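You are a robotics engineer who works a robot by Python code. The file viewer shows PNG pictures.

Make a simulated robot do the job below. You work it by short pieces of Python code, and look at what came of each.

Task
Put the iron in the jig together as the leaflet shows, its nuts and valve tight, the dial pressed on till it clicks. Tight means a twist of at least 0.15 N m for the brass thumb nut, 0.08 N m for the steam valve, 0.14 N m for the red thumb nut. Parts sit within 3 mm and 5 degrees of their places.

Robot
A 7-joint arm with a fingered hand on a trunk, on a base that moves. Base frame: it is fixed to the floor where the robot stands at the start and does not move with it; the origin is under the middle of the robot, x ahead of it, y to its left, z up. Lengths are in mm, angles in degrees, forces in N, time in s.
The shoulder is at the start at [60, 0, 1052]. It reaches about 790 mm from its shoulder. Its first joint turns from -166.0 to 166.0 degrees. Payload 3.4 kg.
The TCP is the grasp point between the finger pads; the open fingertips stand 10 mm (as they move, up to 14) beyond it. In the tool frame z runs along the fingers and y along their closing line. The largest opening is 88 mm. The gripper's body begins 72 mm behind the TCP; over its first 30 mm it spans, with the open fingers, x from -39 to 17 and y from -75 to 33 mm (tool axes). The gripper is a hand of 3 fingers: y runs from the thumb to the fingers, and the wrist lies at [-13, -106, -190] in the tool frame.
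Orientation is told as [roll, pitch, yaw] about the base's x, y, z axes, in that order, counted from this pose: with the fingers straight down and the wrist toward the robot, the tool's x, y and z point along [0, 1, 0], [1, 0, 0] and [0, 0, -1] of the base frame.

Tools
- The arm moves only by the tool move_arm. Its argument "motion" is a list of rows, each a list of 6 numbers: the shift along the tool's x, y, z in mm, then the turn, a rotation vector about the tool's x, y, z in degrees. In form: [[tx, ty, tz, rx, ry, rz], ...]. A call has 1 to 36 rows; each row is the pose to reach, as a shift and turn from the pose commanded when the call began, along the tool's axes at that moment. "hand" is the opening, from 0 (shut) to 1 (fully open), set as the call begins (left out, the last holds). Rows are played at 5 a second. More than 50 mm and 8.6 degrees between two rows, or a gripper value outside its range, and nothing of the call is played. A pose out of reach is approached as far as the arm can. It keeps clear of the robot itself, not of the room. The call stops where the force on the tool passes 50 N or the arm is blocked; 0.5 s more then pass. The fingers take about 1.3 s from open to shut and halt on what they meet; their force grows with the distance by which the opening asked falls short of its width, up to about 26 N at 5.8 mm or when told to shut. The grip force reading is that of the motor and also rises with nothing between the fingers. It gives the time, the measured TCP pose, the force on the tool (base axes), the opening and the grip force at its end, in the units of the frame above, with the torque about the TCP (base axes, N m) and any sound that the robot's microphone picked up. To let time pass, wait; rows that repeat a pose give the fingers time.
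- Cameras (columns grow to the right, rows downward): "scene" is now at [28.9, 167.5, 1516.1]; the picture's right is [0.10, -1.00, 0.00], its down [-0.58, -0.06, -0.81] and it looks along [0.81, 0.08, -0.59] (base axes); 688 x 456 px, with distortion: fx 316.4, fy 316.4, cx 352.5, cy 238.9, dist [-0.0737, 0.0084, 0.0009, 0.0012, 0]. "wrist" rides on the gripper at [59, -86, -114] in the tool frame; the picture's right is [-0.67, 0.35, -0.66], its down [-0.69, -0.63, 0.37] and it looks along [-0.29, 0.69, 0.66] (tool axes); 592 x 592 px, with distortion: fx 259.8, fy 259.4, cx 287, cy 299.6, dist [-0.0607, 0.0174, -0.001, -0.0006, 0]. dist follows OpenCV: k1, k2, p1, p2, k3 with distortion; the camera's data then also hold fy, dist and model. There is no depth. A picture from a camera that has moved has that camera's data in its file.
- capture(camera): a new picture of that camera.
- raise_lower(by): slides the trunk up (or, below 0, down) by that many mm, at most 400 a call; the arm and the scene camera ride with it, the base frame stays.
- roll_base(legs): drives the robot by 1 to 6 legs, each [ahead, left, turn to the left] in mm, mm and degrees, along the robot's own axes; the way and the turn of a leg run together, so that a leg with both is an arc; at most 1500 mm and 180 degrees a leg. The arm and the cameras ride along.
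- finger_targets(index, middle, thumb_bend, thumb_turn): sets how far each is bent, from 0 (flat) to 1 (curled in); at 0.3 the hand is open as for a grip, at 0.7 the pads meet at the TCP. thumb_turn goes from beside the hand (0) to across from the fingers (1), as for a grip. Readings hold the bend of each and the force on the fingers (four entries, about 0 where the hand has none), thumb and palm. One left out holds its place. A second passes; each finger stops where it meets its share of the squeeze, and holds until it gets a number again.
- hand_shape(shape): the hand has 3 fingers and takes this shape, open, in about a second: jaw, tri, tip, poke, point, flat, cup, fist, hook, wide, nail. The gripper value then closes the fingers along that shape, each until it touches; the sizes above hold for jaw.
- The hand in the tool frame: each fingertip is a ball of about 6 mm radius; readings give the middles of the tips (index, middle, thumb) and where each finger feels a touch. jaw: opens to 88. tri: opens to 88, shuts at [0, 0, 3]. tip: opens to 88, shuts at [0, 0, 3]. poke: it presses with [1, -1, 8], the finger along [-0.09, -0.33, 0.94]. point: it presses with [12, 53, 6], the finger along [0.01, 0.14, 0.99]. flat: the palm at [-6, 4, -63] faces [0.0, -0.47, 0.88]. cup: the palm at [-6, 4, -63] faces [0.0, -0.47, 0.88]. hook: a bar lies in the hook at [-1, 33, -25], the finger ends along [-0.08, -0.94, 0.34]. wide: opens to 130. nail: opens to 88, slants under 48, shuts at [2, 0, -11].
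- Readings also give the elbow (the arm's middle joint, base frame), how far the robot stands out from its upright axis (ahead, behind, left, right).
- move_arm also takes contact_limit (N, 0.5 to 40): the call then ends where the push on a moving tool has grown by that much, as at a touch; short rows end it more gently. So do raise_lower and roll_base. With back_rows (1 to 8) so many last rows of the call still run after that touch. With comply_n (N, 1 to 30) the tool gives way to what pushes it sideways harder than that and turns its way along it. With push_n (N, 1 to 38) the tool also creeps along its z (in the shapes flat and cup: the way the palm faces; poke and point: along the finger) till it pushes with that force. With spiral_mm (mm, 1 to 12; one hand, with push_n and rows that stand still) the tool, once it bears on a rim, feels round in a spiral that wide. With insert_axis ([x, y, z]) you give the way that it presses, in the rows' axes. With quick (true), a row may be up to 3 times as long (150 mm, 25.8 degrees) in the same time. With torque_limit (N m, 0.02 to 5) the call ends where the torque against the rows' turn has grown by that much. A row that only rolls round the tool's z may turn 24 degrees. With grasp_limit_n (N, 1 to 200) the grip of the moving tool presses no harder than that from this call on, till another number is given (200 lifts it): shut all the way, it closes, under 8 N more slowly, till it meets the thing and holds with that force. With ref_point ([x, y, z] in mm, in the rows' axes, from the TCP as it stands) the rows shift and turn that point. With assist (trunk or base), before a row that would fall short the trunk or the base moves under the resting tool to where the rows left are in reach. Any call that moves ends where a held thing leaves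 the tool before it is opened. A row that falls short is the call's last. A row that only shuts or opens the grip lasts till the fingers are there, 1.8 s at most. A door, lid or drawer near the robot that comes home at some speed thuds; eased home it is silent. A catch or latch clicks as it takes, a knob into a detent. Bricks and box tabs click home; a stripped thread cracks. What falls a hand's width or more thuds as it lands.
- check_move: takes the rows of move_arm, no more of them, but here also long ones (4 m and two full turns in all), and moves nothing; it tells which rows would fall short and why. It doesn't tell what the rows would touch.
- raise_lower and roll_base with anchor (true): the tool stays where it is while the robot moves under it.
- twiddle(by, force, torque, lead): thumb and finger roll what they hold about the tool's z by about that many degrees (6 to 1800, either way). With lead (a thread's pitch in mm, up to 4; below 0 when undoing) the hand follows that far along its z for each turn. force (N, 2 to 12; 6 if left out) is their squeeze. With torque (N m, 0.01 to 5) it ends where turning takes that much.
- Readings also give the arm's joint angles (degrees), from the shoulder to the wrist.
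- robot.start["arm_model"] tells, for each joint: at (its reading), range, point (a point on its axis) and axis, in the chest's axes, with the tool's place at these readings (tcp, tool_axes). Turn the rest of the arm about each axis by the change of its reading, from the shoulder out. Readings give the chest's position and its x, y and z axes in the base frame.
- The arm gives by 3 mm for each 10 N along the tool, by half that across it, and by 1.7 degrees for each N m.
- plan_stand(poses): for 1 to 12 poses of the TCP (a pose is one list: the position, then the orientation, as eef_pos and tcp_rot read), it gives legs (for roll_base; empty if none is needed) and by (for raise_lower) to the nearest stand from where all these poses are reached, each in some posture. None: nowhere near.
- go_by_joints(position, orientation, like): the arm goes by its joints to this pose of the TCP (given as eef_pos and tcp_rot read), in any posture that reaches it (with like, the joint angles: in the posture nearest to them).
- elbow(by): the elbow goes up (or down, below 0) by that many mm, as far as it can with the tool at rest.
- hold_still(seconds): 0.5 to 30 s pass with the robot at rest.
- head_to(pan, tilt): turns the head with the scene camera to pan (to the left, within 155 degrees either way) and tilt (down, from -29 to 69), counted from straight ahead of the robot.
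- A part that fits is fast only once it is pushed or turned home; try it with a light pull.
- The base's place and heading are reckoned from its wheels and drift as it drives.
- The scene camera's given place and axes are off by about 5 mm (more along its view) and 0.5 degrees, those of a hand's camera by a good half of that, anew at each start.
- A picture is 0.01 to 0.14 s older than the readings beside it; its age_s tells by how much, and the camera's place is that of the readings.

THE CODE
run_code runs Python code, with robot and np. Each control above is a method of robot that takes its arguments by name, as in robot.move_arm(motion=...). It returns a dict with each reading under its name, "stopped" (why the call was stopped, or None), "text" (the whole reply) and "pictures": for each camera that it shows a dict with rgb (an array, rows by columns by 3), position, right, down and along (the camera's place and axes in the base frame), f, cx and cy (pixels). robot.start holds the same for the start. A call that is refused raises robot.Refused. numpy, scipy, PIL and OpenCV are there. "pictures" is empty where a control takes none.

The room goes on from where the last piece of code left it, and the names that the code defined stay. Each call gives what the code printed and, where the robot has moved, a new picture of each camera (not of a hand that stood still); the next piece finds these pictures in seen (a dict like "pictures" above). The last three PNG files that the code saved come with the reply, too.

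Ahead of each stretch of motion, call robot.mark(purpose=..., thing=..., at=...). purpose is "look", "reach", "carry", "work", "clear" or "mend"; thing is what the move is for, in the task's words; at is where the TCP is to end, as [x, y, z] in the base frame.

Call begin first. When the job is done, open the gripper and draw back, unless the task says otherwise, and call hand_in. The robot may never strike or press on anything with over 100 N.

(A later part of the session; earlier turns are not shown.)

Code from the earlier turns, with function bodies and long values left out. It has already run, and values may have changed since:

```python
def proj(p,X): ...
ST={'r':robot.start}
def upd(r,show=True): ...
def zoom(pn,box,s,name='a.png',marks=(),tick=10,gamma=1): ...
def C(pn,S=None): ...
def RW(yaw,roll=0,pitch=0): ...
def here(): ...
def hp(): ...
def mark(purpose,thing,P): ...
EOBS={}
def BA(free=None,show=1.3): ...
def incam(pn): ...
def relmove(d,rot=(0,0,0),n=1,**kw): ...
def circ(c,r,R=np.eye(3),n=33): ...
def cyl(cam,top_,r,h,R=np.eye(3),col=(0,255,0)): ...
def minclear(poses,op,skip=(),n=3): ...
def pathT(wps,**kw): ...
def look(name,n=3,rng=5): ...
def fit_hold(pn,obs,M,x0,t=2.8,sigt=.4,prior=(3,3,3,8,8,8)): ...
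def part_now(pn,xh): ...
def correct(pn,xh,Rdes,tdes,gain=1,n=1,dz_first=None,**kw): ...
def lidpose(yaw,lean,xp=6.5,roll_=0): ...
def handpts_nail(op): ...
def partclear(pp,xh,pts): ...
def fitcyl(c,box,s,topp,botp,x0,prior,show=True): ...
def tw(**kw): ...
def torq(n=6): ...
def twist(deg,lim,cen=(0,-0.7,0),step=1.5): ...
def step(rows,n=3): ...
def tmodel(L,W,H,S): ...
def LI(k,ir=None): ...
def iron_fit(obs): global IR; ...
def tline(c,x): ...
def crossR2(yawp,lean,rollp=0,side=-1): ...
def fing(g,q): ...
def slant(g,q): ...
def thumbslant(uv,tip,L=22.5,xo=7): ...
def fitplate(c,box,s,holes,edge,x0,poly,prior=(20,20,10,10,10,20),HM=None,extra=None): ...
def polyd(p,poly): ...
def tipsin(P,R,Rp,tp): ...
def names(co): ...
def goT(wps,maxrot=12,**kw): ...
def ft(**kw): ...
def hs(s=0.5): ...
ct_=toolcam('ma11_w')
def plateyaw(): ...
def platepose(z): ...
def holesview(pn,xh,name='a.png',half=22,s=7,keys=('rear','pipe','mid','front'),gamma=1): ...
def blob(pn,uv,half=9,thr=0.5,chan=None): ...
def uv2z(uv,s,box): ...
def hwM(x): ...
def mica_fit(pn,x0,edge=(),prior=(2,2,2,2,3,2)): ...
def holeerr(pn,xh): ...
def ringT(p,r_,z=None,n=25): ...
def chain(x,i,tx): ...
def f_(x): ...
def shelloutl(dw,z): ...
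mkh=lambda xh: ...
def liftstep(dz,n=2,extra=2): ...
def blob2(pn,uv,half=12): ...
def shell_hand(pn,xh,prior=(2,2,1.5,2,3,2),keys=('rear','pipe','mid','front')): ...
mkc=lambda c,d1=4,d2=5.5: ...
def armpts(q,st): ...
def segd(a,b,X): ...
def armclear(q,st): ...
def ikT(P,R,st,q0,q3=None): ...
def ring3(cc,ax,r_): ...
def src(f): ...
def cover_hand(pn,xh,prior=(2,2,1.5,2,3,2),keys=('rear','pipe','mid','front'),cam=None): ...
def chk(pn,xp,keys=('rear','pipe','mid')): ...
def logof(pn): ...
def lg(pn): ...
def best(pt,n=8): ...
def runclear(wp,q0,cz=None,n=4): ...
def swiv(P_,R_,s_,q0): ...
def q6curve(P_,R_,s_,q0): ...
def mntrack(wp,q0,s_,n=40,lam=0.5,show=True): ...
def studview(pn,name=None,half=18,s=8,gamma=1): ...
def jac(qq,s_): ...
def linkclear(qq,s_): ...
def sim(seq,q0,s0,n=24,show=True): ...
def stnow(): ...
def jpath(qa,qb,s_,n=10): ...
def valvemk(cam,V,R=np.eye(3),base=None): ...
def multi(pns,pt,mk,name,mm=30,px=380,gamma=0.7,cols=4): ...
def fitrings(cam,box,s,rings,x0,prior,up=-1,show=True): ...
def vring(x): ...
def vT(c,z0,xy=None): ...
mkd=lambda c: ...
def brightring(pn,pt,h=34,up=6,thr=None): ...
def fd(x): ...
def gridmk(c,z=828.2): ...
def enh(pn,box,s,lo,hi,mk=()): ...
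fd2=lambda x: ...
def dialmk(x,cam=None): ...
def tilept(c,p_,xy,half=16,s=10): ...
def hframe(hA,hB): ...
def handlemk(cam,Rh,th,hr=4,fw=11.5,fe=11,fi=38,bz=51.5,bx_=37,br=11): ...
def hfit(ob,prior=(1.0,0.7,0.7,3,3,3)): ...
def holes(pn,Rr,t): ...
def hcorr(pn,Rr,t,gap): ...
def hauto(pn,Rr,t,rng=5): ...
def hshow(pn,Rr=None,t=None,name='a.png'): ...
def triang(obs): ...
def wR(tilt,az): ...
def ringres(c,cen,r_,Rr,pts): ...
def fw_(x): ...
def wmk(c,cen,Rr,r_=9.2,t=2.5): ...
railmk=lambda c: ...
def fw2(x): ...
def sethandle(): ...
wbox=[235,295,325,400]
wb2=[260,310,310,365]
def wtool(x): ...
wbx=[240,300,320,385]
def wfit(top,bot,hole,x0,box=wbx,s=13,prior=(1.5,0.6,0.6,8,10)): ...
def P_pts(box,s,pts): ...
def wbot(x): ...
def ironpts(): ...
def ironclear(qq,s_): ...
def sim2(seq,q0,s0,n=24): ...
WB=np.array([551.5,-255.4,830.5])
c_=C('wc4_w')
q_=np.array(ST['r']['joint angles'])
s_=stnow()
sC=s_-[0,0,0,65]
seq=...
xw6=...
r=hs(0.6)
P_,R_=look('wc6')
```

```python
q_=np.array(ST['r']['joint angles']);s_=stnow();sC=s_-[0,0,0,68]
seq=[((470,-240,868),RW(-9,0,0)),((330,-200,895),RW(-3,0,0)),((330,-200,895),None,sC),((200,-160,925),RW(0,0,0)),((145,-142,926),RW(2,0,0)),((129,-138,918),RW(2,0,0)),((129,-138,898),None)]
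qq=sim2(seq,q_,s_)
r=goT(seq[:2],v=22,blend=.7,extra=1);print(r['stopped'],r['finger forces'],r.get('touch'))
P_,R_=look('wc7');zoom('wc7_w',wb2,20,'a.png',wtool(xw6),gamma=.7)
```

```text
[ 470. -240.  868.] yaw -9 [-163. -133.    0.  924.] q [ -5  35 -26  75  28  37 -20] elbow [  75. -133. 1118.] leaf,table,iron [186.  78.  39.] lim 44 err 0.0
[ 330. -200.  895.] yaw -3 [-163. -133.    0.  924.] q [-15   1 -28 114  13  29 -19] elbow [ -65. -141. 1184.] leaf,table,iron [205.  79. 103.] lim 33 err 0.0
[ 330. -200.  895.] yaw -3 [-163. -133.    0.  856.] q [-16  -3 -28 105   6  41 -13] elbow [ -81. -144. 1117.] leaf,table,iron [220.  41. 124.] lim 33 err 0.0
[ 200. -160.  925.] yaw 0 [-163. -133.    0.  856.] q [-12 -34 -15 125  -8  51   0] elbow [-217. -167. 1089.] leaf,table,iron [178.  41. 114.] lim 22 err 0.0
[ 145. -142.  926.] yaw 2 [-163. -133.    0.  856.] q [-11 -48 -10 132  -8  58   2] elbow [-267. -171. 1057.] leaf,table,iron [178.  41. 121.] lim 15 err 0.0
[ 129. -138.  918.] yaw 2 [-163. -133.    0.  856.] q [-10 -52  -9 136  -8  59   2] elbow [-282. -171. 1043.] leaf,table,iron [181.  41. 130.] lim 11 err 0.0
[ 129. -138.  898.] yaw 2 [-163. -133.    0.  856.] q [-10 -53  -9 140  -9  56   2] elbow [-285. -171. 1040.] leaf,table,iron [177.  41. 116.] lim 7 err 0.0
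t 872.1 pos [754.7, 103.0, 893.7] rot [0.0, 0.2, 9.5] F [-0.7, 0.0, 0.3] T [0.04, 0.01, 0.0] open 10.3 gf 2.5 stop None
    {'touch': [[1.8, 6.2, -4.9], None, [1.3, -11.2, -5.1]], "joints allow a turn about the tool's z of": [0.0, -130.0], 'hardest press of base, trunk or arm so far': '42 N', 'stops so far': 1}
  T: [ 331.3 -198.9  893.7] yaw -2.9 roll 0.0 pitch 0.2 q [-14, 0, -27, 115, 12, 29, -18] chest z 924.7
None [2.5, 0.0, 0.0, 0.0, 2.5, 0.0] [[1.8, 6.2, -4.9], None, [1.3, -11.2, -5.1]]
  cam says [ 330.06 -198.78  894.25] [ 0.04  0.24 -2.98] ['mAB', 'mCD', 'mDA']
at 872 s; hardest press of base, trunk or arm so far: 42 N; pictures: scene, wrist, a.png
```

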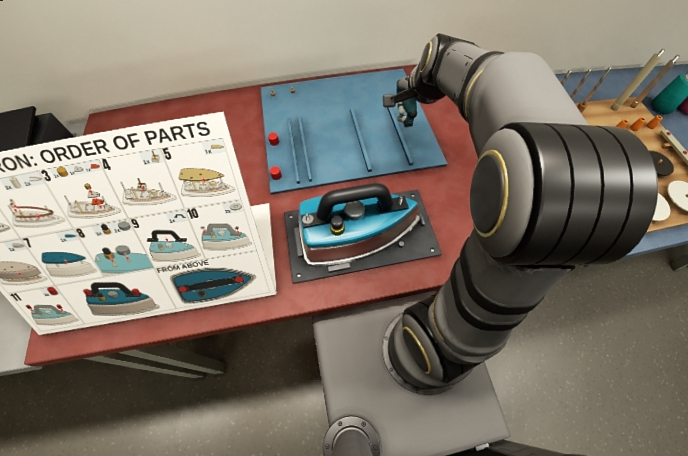

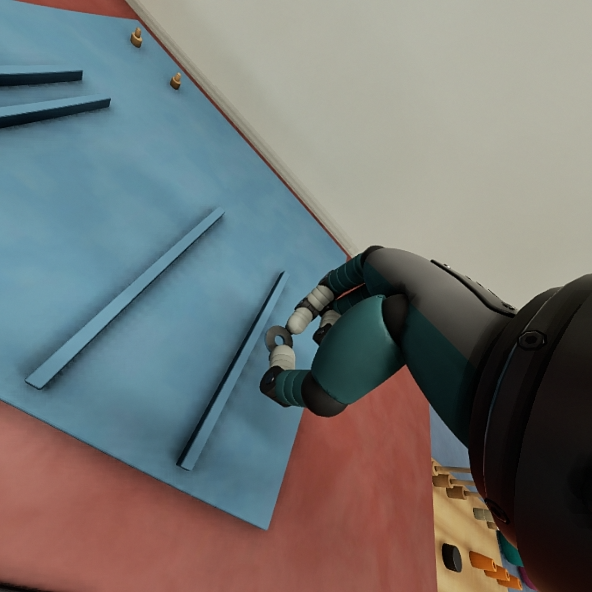

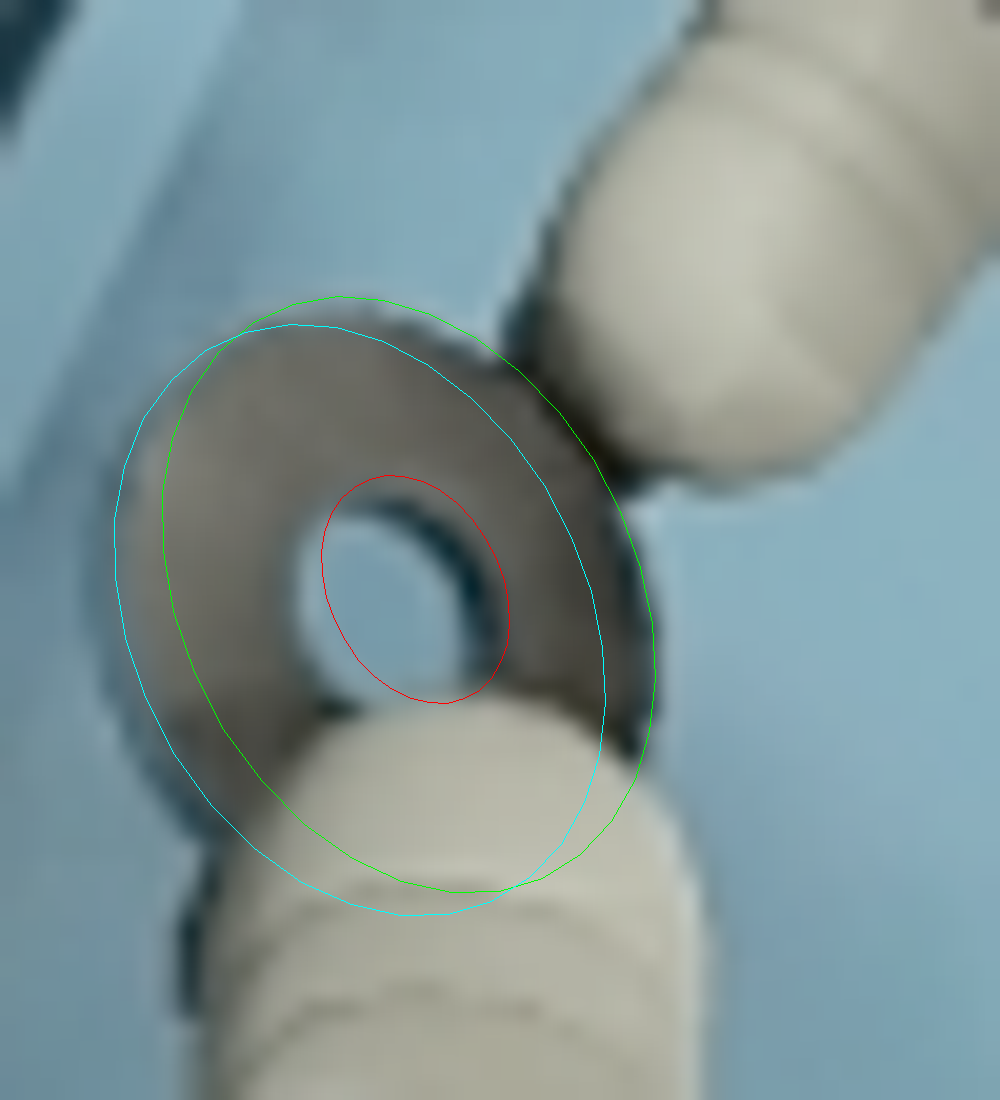

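```python
xw7=wfit([(340,303),(250,325),(175,390),(135,480),(135,590),(170,700),(230,800),(440,325),(540,395),(620,510),(655,620),(650,740)],[(95,500),(90,620),(130,750),(190,840)],[(390,497),(325,520),(297,590),(305,670),(335,710),(455,520),(497,590),(500,670)],[4.7,-2.4,-5.9,0,-8],box=wb2,s=20)
r=upd(robot.raise_lower(by=-68,anchor=True));hp();print(r['finger forces'],r.get('touch'))
P_,R_=look('wc8');zoom('wc8_w',wb2,20,'a.png',wtool(xw7),gamma=.7)
FS=LI('fs:stud')+[-0.1,-0.5,0]
Rg=RW(0,0,0);Pg=FS+[0,0,5]-Rg@wbot(xw7);print(Pg)
seq=[((200,-160,925),RW(0,0,0)),((145,-143,926),Rg),(Pg,Rg)]
ps=pathT(seq,v=22,blend=.6);print(minclear(ps,14,skip=('fs','fs2','ls','pipe','shaft'),n=4));print(minclear([(Pg-[0,0,18],Rg)],14,skip=('fs','fs2','ls','pipe','shaft'),n=4))
```

```text
washer [ 4.96 -2.97 -5.94 -2.63 -6.16] rms 0.35 sd [0.25 0.41 0.51 1.19 1.31]
t 873.6 pos [754.7, 103.2, 894.1] rot [-0.1, 0.1, 9.5] F [0.3, 1.0, 0.0] T [0.02, -0.02, -0.01] open 10.3 gf 3.1 stop None
    {'touch': [[2.5, 6.8, -4.9], None, [0.3, -10.4, -5.1]], 'hardest press of base, trunk or arm so far': '42 N', 'stops so far': 1}
  T: [ 331.3 -198.7  894.1] yaw -2.9 roll -0.1 pitch 0.1 q [-18, -4, -29, 106, 5, 41, -11] chest z 856.9
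[3.3, 0.0, 0.0, 0.0, 3.2, 0.1] [[2.5, 6.8, -4.9], None, [0.3, -10.4, -5.1]]
  cam says [ 330.07 -198.54  894.58] [-0.03  0.17 -2.98] ['mAB', 'mCD', 'mDA']
[ 129.35 -138.63  917.2 ]
[('h2', 14.2), ('handle', 29.9), ('dial', 59.1), ('h3', 87.4)]
[('h2', 12.0), ('handle', 23.3), ('dial', 59.0), ('h3', 85.1)]
at 874 s; hardest press of base, trunk or arm so far: 42 N; pictures: scene, wrist, a.png
```

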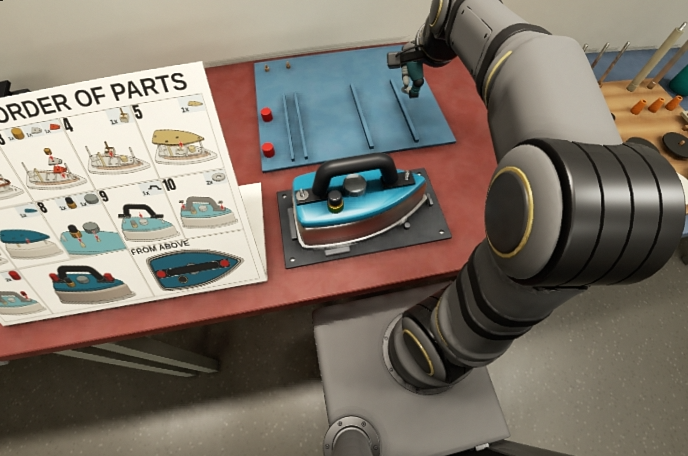

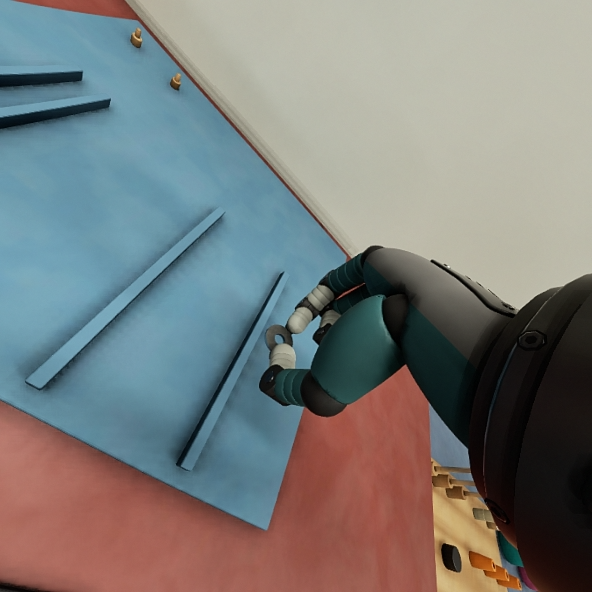

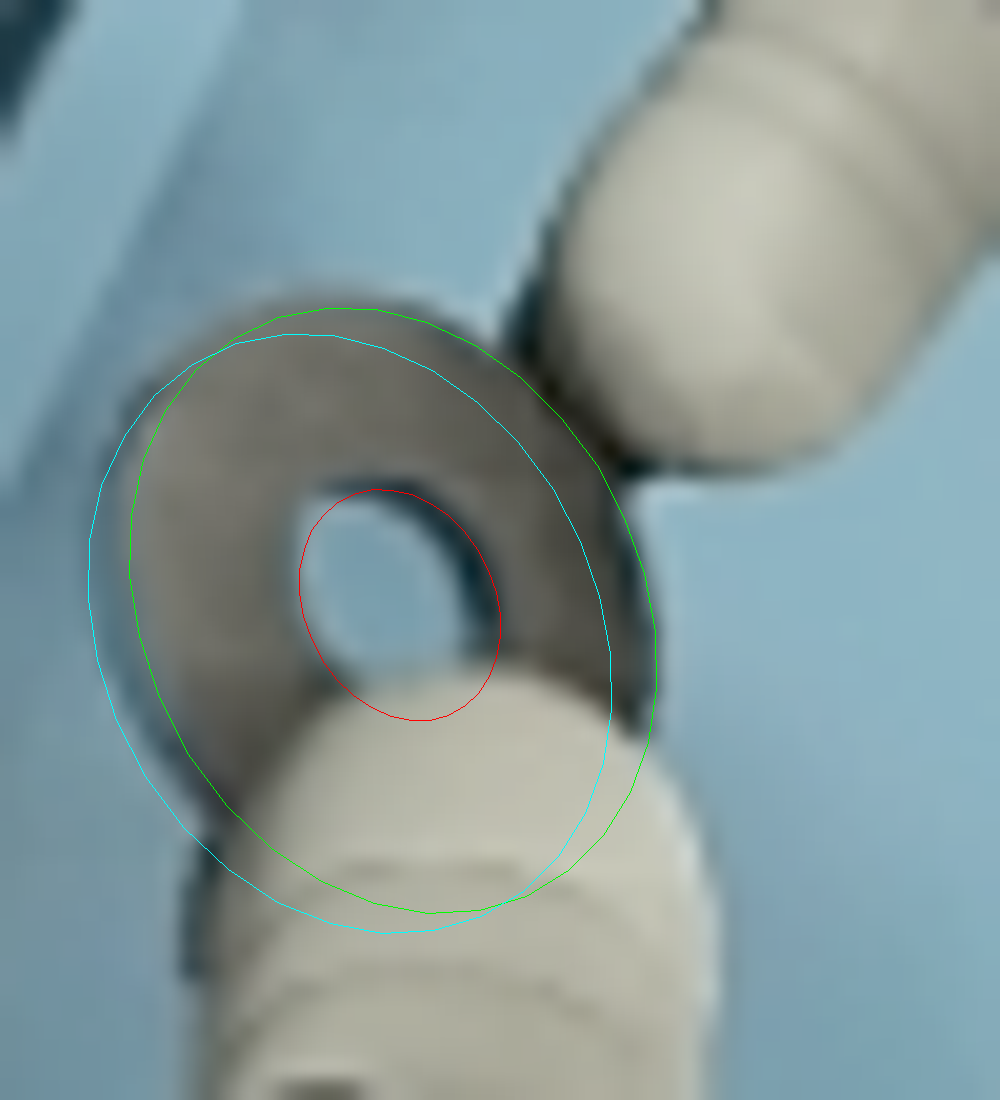

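```python
r=goT(seq,v=22,blend=.6,extra=1);print(r['stopped'],r['fingertips'],r['finger forces'],r.get('touch'))
P_,R_=look('wc9');c_=C('wc9_w')
zoom('wc9_w',wbx,13,'a.png',cyl(c_,FS,3,15,col=(255,255,0)),gamma=.7)
studview('wc9_w','b.png',half=16,s=10,gamma=.8)
```

```text
t 877.8 pos [543.8, 119.0, 918.1] rot [0.0, -0.2, 12.0] F [-0.2, 0.2, -0.8] T [-0.01, 0.0, -0.05] open 8.9 gf 2.6 stop None
    {'touch': [[2.9, 6.8, -4.6], None, [1.9, -10.8, -5.2]], "joints allow a turn about the tool's z of": [0.0, -150.0], 'hardest press of base, trunk or arm so far': '42 N', 'stops so far': 1}
  T: [ 128.7 -138.1  918.1] yaw -0.4 roll 0.0 pitch -0.2 q [-45, -61, -21, 136, -38, 70, 32] chest z 855.9
None [[3.1, 9.0, -10.6], [-6.1, -3.2, -46.2], [3.2, -15.1, -11.0]] [2.8, 0.0, 0.0, 0.1, 2.7, 0.0] [[2.9, 6.8, -4.6], None, [1.9, -10.8, -5.2]]
  cam says [ 128.08 -138.55  918.1 ] [ 0.06 -0.15 -0.27] ['pCD', 'pDA', 'mAB', 'mDA']
at 878 s; hardest press of base, trunk or arm so far: 42 N; pictures: scene, wrist, a.png, b.png
```

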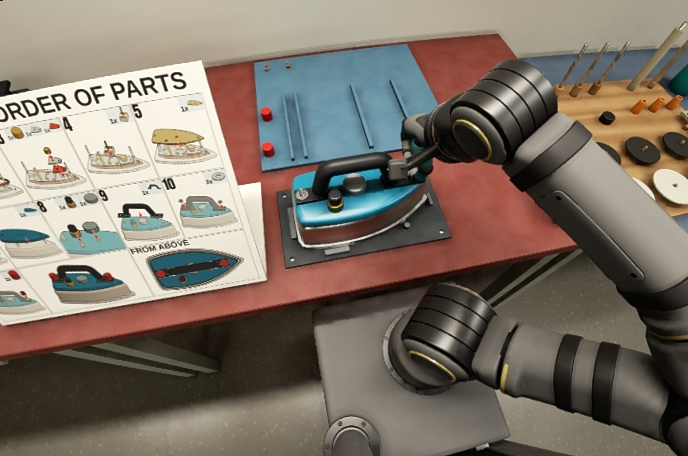

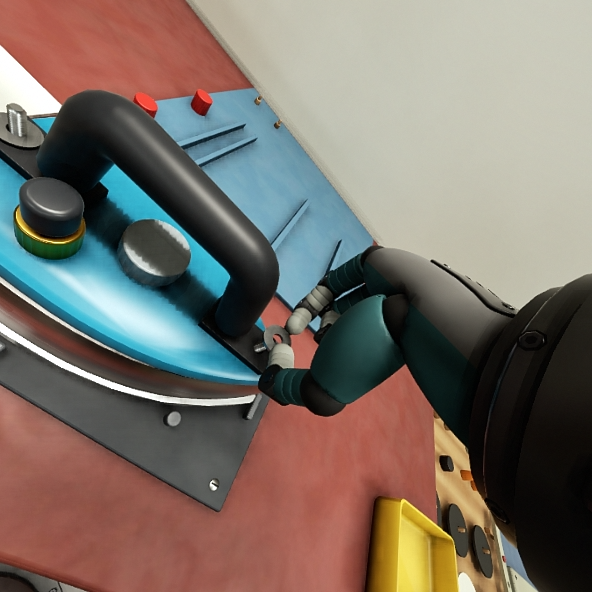

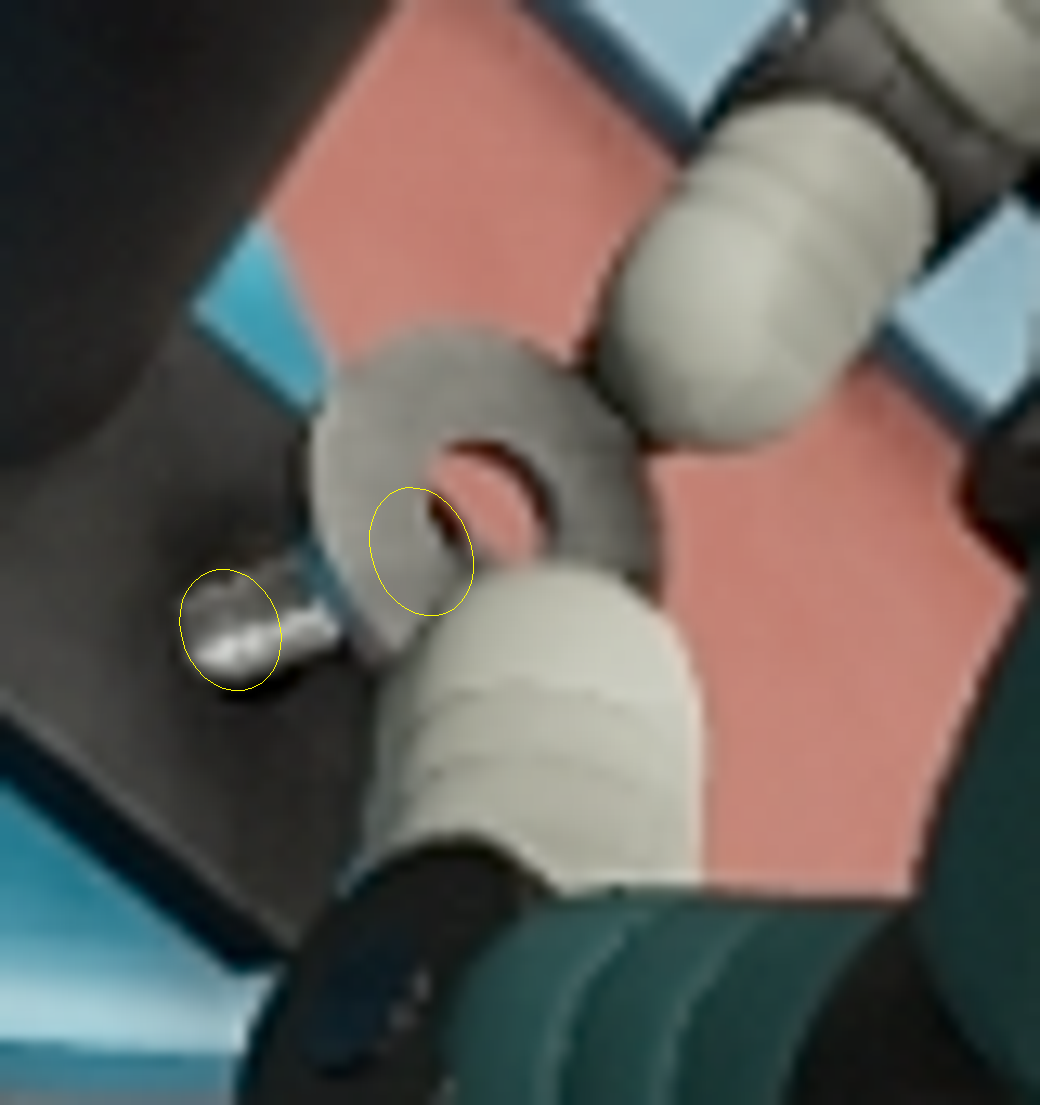

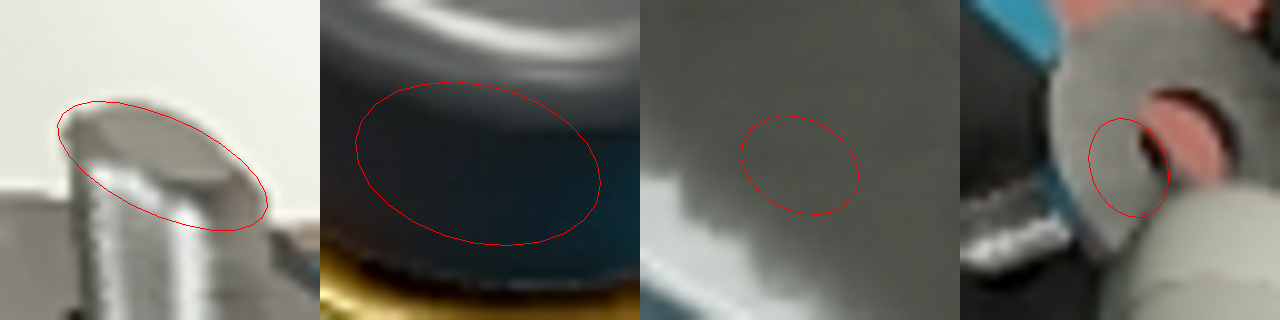

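```python
xw9=wfit([(450,322),(390,335),(338,378),(314,450),(320,530),(350,600),(390,650),(520,345),(590,390),(640,465),(661,540),(658,590)],[(295,530),(320,600),(365,665)],[(470,440),(437,455),(425,495),(440,545),(515,455),(550,500),(557,550)],[5.5,-2.6,-5.9,0,-10])
zoom('wc9_w',wbx,13,'a.png',wtool(xw9)+cyl(c_,FS,3,15,col=(255,255,0)),gamma=.7)
Pc_,Rc_=incam('wc9_w');e_=Pc_+Rc_@wbot(xw9)-FS;print(e_)
```

```text
washer [ 6.17 -3.16 -5.37  0.78 -8.85] rms 0.17 sd [0.31 0.53 0.66 1.1  1.28]
[-1.58  1.2   5.34]
at 878 s; hardest press of base, trunk or arm so far: 42 N; pictures: a.png
```

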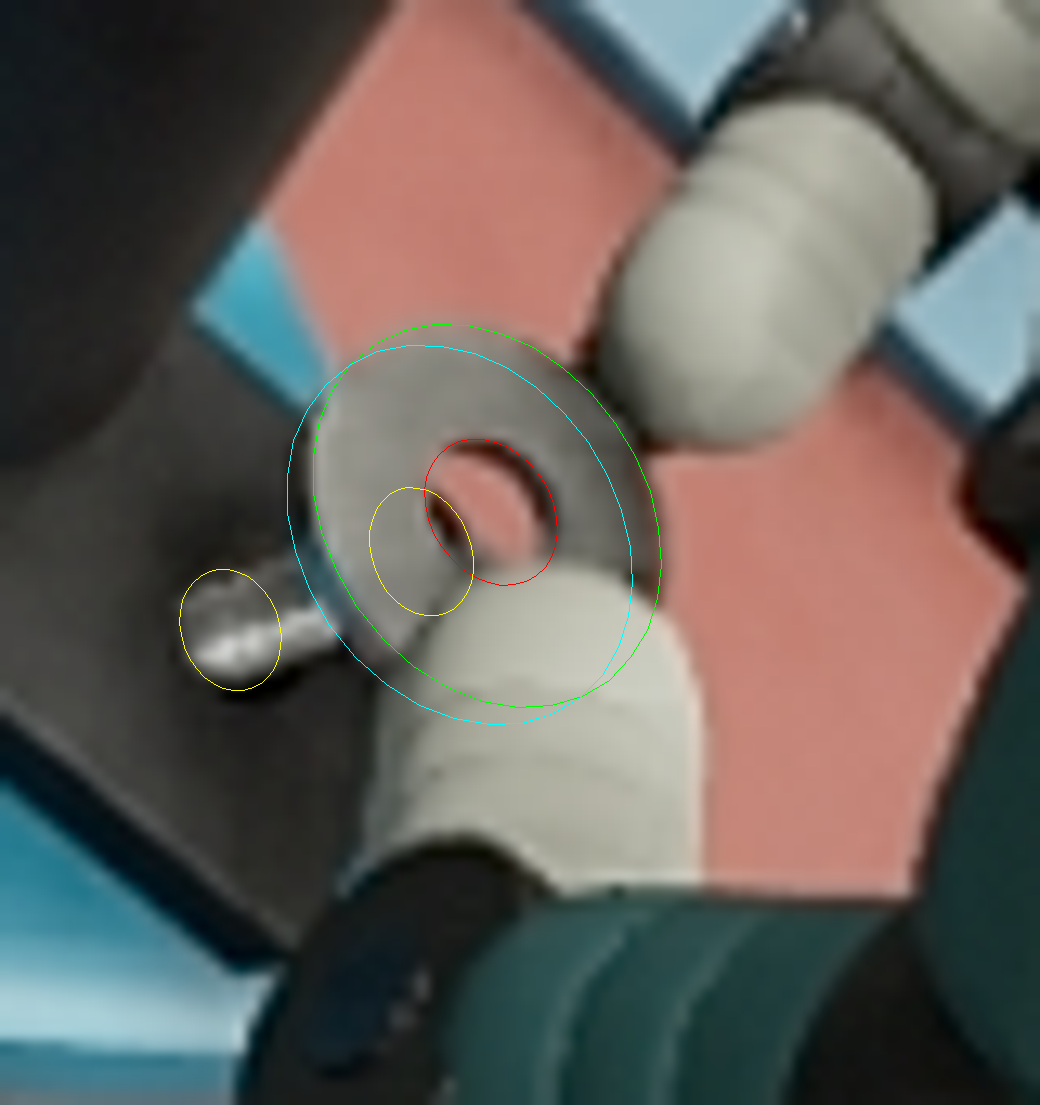

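```python
r=relmove([1.4,-1.1,-3.7],n=3,extra=1);print(r['fingertips'],r['finger forces'])
P_,R_=look('wd0');c_=C('wd0_w');print('hole - stud',(P_+R_@wbot(xw9)-FS).round(2))
zoom('wd0_w',wbx,13,'a.png',wtool(xw9)+cyl(c_,FS,3,15,col=(255,255,0)),gamma=.7)
```

```text
t 878.9 pos [545.3, 116.4, 912.0] rot [0.0, -0.1, 12.1] F [0.1, 0.9, 0.3] T [-0.01, -0.05, 0.02] open 8.9 gf 3.2 stop None
    {'touch': [[2.7, 5.9, -3.8], None, [1.8, -10.6, -4.4]], "joints allow a turn about the tool's z of": [0.0, -150.0], 'hardest press of base, trunk or arm so far': '42 N', 'stops so far': 1}
  T: [ 129.6 -141.   912. ] yaw -0.3 roll 0.0 pitch -0.1 q [-45, -61, -21, 137, -38, 69, 32] chest z 855.9
[[3.1, 9.0, -10.6], [-6.1, -3.2, -46.2], [2.0, -14.5, -10.4]] [2.7, 0.1, 0.1, 0.0, 2.8, 0.1]
wd0_w [('pB:plate', 'pC:plate', -2.0)]
  cam says [ 129.74 -140.5   912.71] [ 0.14 -0.15 -0.17] ['pBC', 'pCD', 'pDA', 'mAB', 'mDA']
hole - stud [ 0.08 -0.77 -0.04]
at 879 s; hardest press of base, trunk or arm so far: 42 N; pictures: scene, wrist, a.png
```

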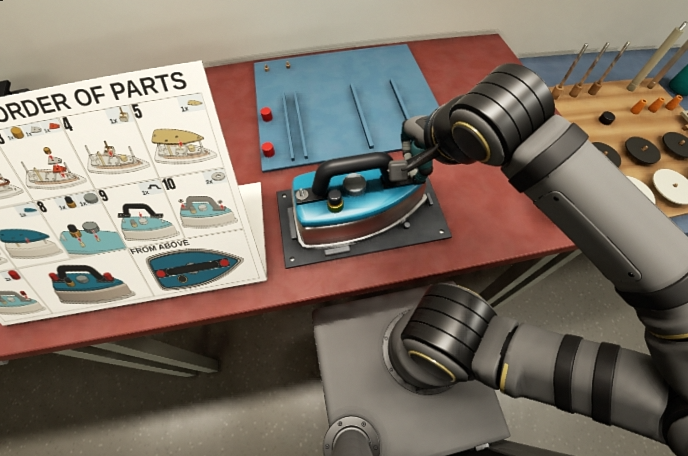

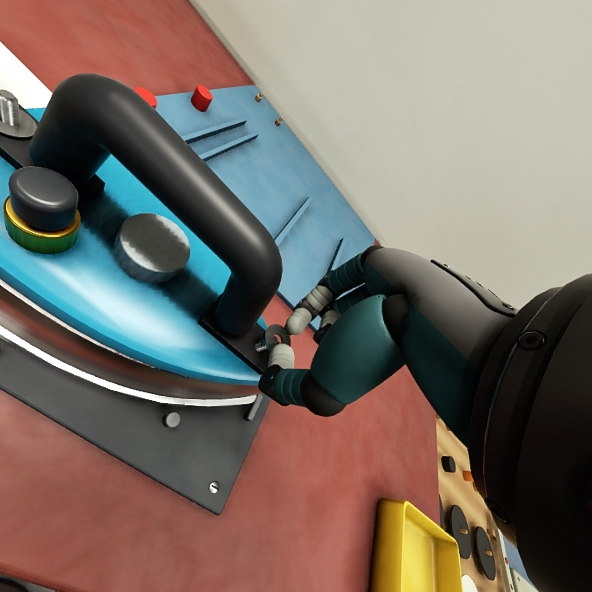

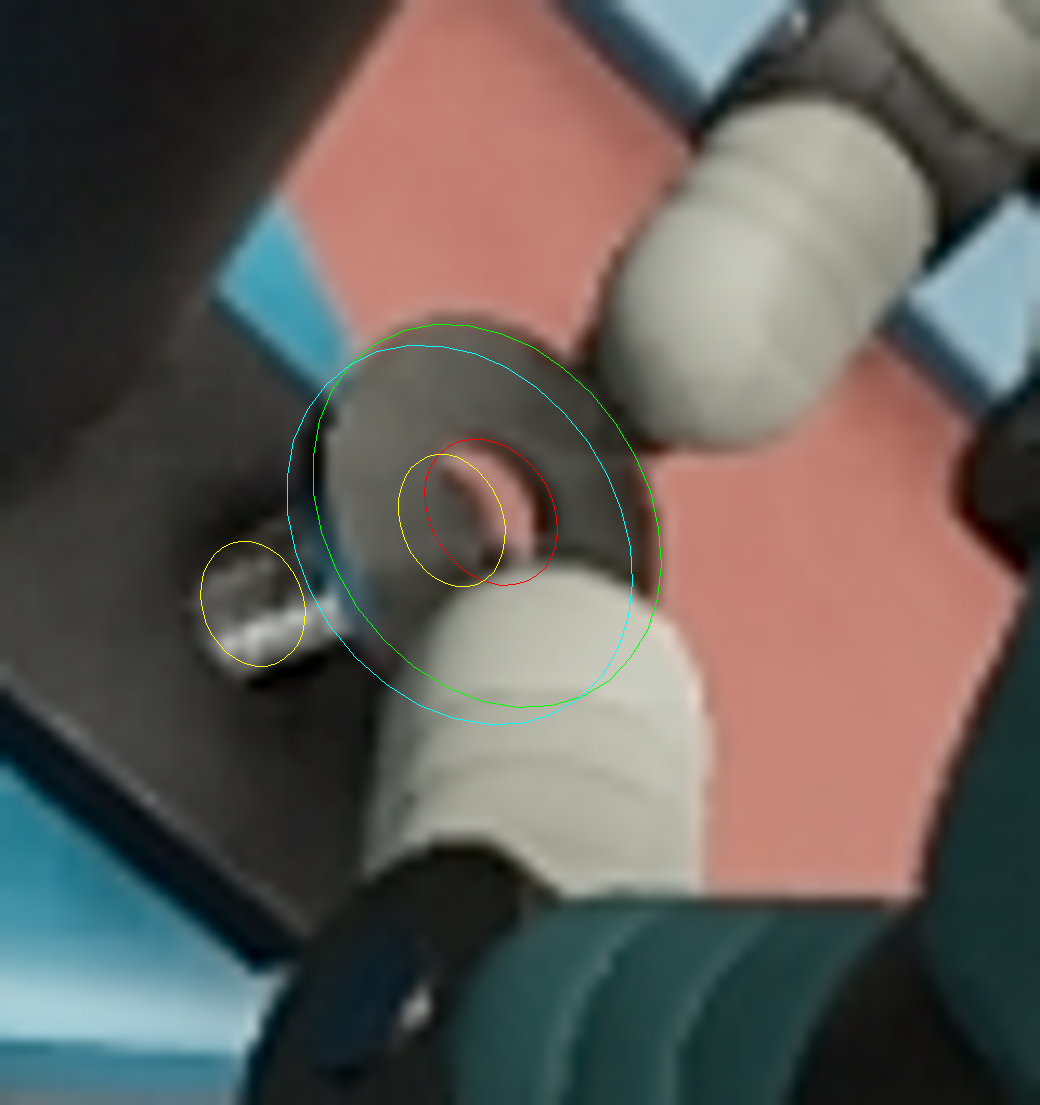

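```python
EOBS['wd0_w']=[e for e in EOBS['wd0_w'] if not (e[0].startswith('pB') and e[1].startswith('pC'))];BA(lambda k:k==('noise','wd0_w'))
P_,R_=incam('wd0_w');c_=C('wd0_w');print(P_)
xwa=wfit([(450,313),(390,330),(345,375),(325,440),(330,510),(355,580),(390,640),(520,335),(590,385),(640,465),(660,540)],[(300,540),(335,610)],[(465,432),(520,455),(553,500),(558,545)],[6,-2.8,-5.8,0,-3])
print('hole - stud',(P_+R_@wbot(xwa)-FS).round(2))
mk=wtool(xwa)+cyl(c_,FS-[0,0,.7],3,14.3,col=(255,255,0))+[(proj(c_,circ(FS,2.3)),(255,0,255),'l'),(proj(ct_,circ(wbot(xwa),3.4)),(0,0,255),'l')]
zoom('wd0_w',[250,318,295,358],24,'a.png',mk,gamma=.55)
```

```text
[ 129.89 -140.38  912.95]
washer [ 6.3  -3.04 -5.71  1.41 -5.26] rms 0.2 sd [0.23 0.39 0.48 1.14 1.41]
hole - stud [ 0.33 -0.38  0.53]
at 879 s; hardest press of base, trunk or arm so far: 42 N; pictures: a.png
```

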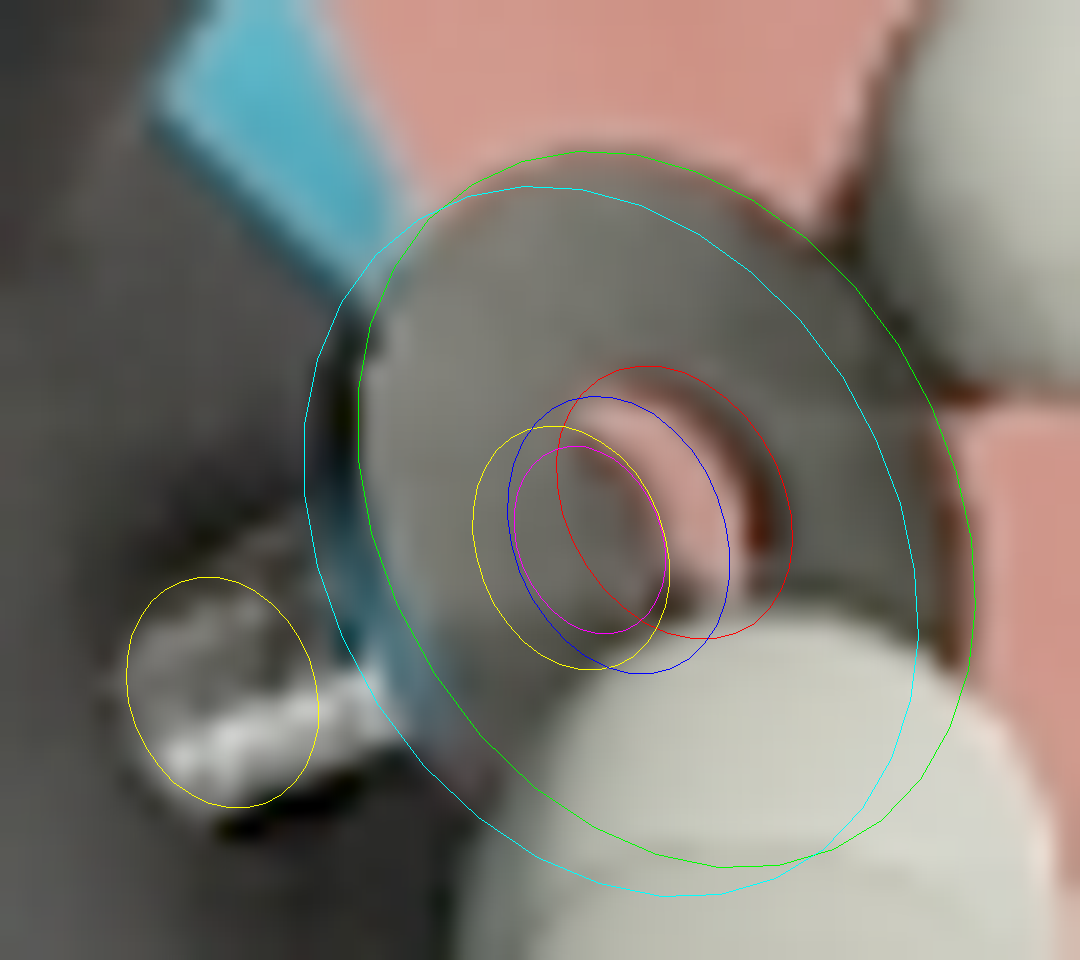

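```python
P,R=here();dl=R.T@np.array([-0.4,0.35,0.])
r=upd(robot.move_arm(motion=[list(map(float,np.r_[dl+[0,0,k],0,0,0])) for k in (0,1,2,3.2,4.5)],contact_limit=1.8));hp();print(r['fingertips'],r['finger forces'],r.get('touch'))
P_,R_=look('wd1');c_=C('wd1_w');print('hole - stud',(P_+R_@wbot(xwa)-FS).round(2))
zoom('wd1_w',wbx,13,'a.png',wtool(xwa)+cyl(c_,FS,3,15,col=(255,255,0)),gamma=.6)
```

```text
t 880.2 pos [544.7, 117.9, 909.6] rot [0.1, -0.2, 12.0] F [0.1, -0.6, 0.1] T [0.0, 0.01, 0.03] open 8.8 gf 2.7 stop None
    {'touch': [[3.8, 6.2, -4.9], None, [2.4, -10.5, -5.2]], "joints allow a turn about the tool's z of": [0.0, -150.0], 'hardest press of base, trunk or arm so far': '42 N', 'stops so far': 1}
  T: [ 129.4 -139.4  909.6] yaw -0.4 roll 0.1 pitch -0.2 q [-44, -61, -21, 138, -38, 68, 33] chest z 855.9
[[3.1, 9.0, -10.6], [-6.1, -3.2, -46.2], [1.9, -13.9, -11.1]] [3.0, 0.1, 0.0, 0.1, 2.6, 0.1] [[3.8, 6.2, -4.9], None, [2.4, -10.5, -5.2]]
  cam says [ 128.96 -139.5   909.46] [ 0.16 -0.21 -0.23] ['pCD', 'pDA', 'mAB', 'mDA']
hole - stud [-0.6   0.5  -2.96]
at 880 s; hardest press of base, trunk or arm so far: 42 N; pictures: scene, wrist, a.png
```

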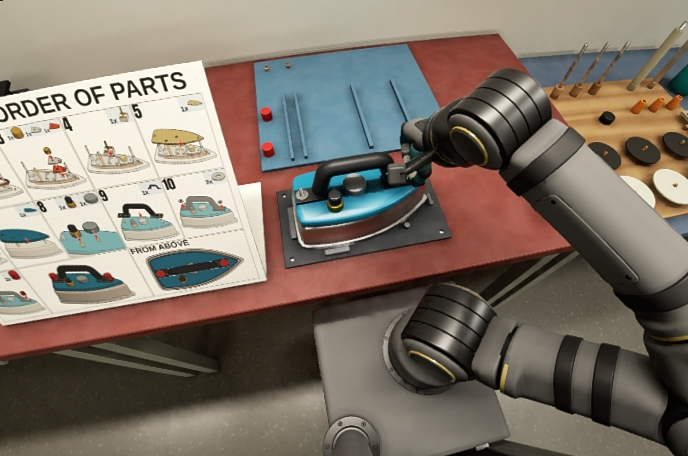

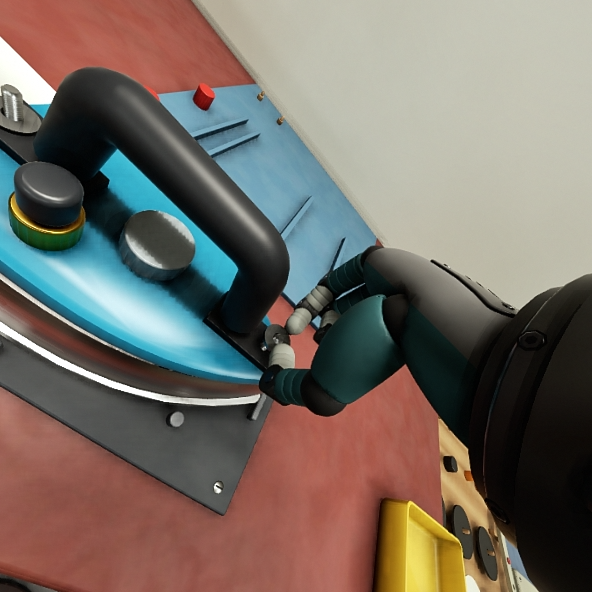

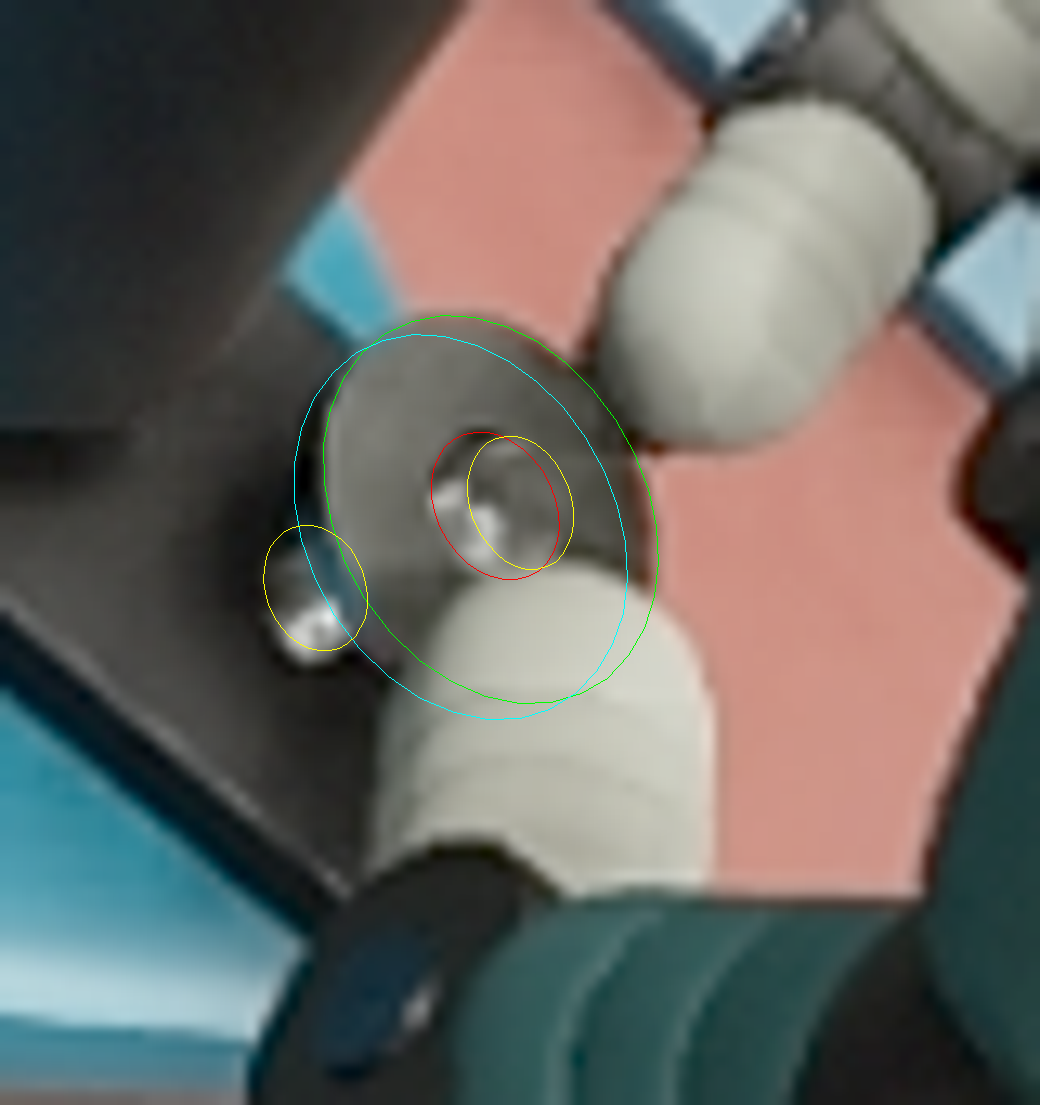

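```python
r=upd(robot.move_arm(motion=[[-0.2,0.2,k,0,0,0] for k in (2.5,5,7.5,9.5)],contact_limit=1.8));hp();print(r['finger forces'])
mark('clear','washer',(129,-142,930))
r=upd(robot.move_arm(motion=[[0]*6,[0]*6,[0,0,-5,0,0,0],[-0.8,0,-16,0,0,0],[-2,0,-28,0,0,0]],hand=0.3));hp()
P_,R_=look('wd2');c_=C('wd2_w')
zoom('wd2_w',[205,305,285,390],12,'a.png',wmk(c_,np.r_[FS[:2],903.3],np.eye(3),8.9,2.3)+cyl(c_,FS,3,12.5,col=(255,255,0)),gamma=.6)
N1=np.array([290,80,852.]);N2=np.array([390,78,852.])
i1=multi(['wa0_w','wa3_w','ha0_w'],N1-[0,0,12],lambda c:cyl(c,N1,10.5,23.8),'b.png',mm=24,px=620,gamma=.7,cols=3)
i2=multi(['wa0_w','wa3_w','ha0_w'],N2-[0,0,12],lambda c:cyl(c,N2,10.5,23.8),'c.png',mm=24,px=620,gamma=.7,cols=3)
```

```text
t 881.4 pos [545.0, 118.0, 899.3] rot [0.0, -0.2, 12.1] F [-0.4, 0.0, 0.5] T [-0.02, -0.01, -0.01] open 8.8 gf 3.5 stop None
    {'touch': [[4.0, 5.4, -4.8], None, [2.9, -10.8, -4.9]], "joints allow a turn about the tool's z of": [0.0, -160.0], 'hardest press of base, trunk or arm so far': '42 N', 'stops so far': 1}
  T: [ 129.7 -139.4  899.3] yaw -0.3 roll -0.0 pitch -0.2 q [-45, -62, -22, 140, -39, 68, 34] chest z 855.7
[2.9, 0.0, 0.0, 0.1, 3.0, 0.0]
t 884.0 pos [545.1, 114.5, 926.8] rot [0.1, -0.1, 12.1] F [0.1, 0.3, -0.7] T [-0.01, 0.01, -0.01] open 27.2 gf 0.1 stop None
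    {"joints allow a turn about the tool's z of": [0.0, -140.0], 'hardest press of base, trunk or arm so far': '42 N', 'stops so far': 1}
  T: [ 129.  -142.8  926.8] yaw -0.3 roll 0.1 pitch -0.1 q [-45, -60, -21, 134, -37, 71, 32] chest z 855.7
  cam says [ 129.59 -142.08  926.86] [ 0.12 -0.12 -0.18] ['pBC', 'pCD', 'pDA', 'mAB', 'mDA']
[('wa0_w', [126, 258, 226, 358], 6), ('wa3_w', [185, 273, 301, 389], 5), ('ha0_w', [149, 553, 213, 617], 9)]
[('wa0_w', [228, 190, 296, 258], 9), ('wa3_w', [273, 198, 345, 270], 8), ('ha0_w', [26, 418, 100, 492], 8)]
at 884 s; hardest press of base, trunk or arm so far: 42 N; pictures: scene, wrist, a.png, b.png, c.png
```

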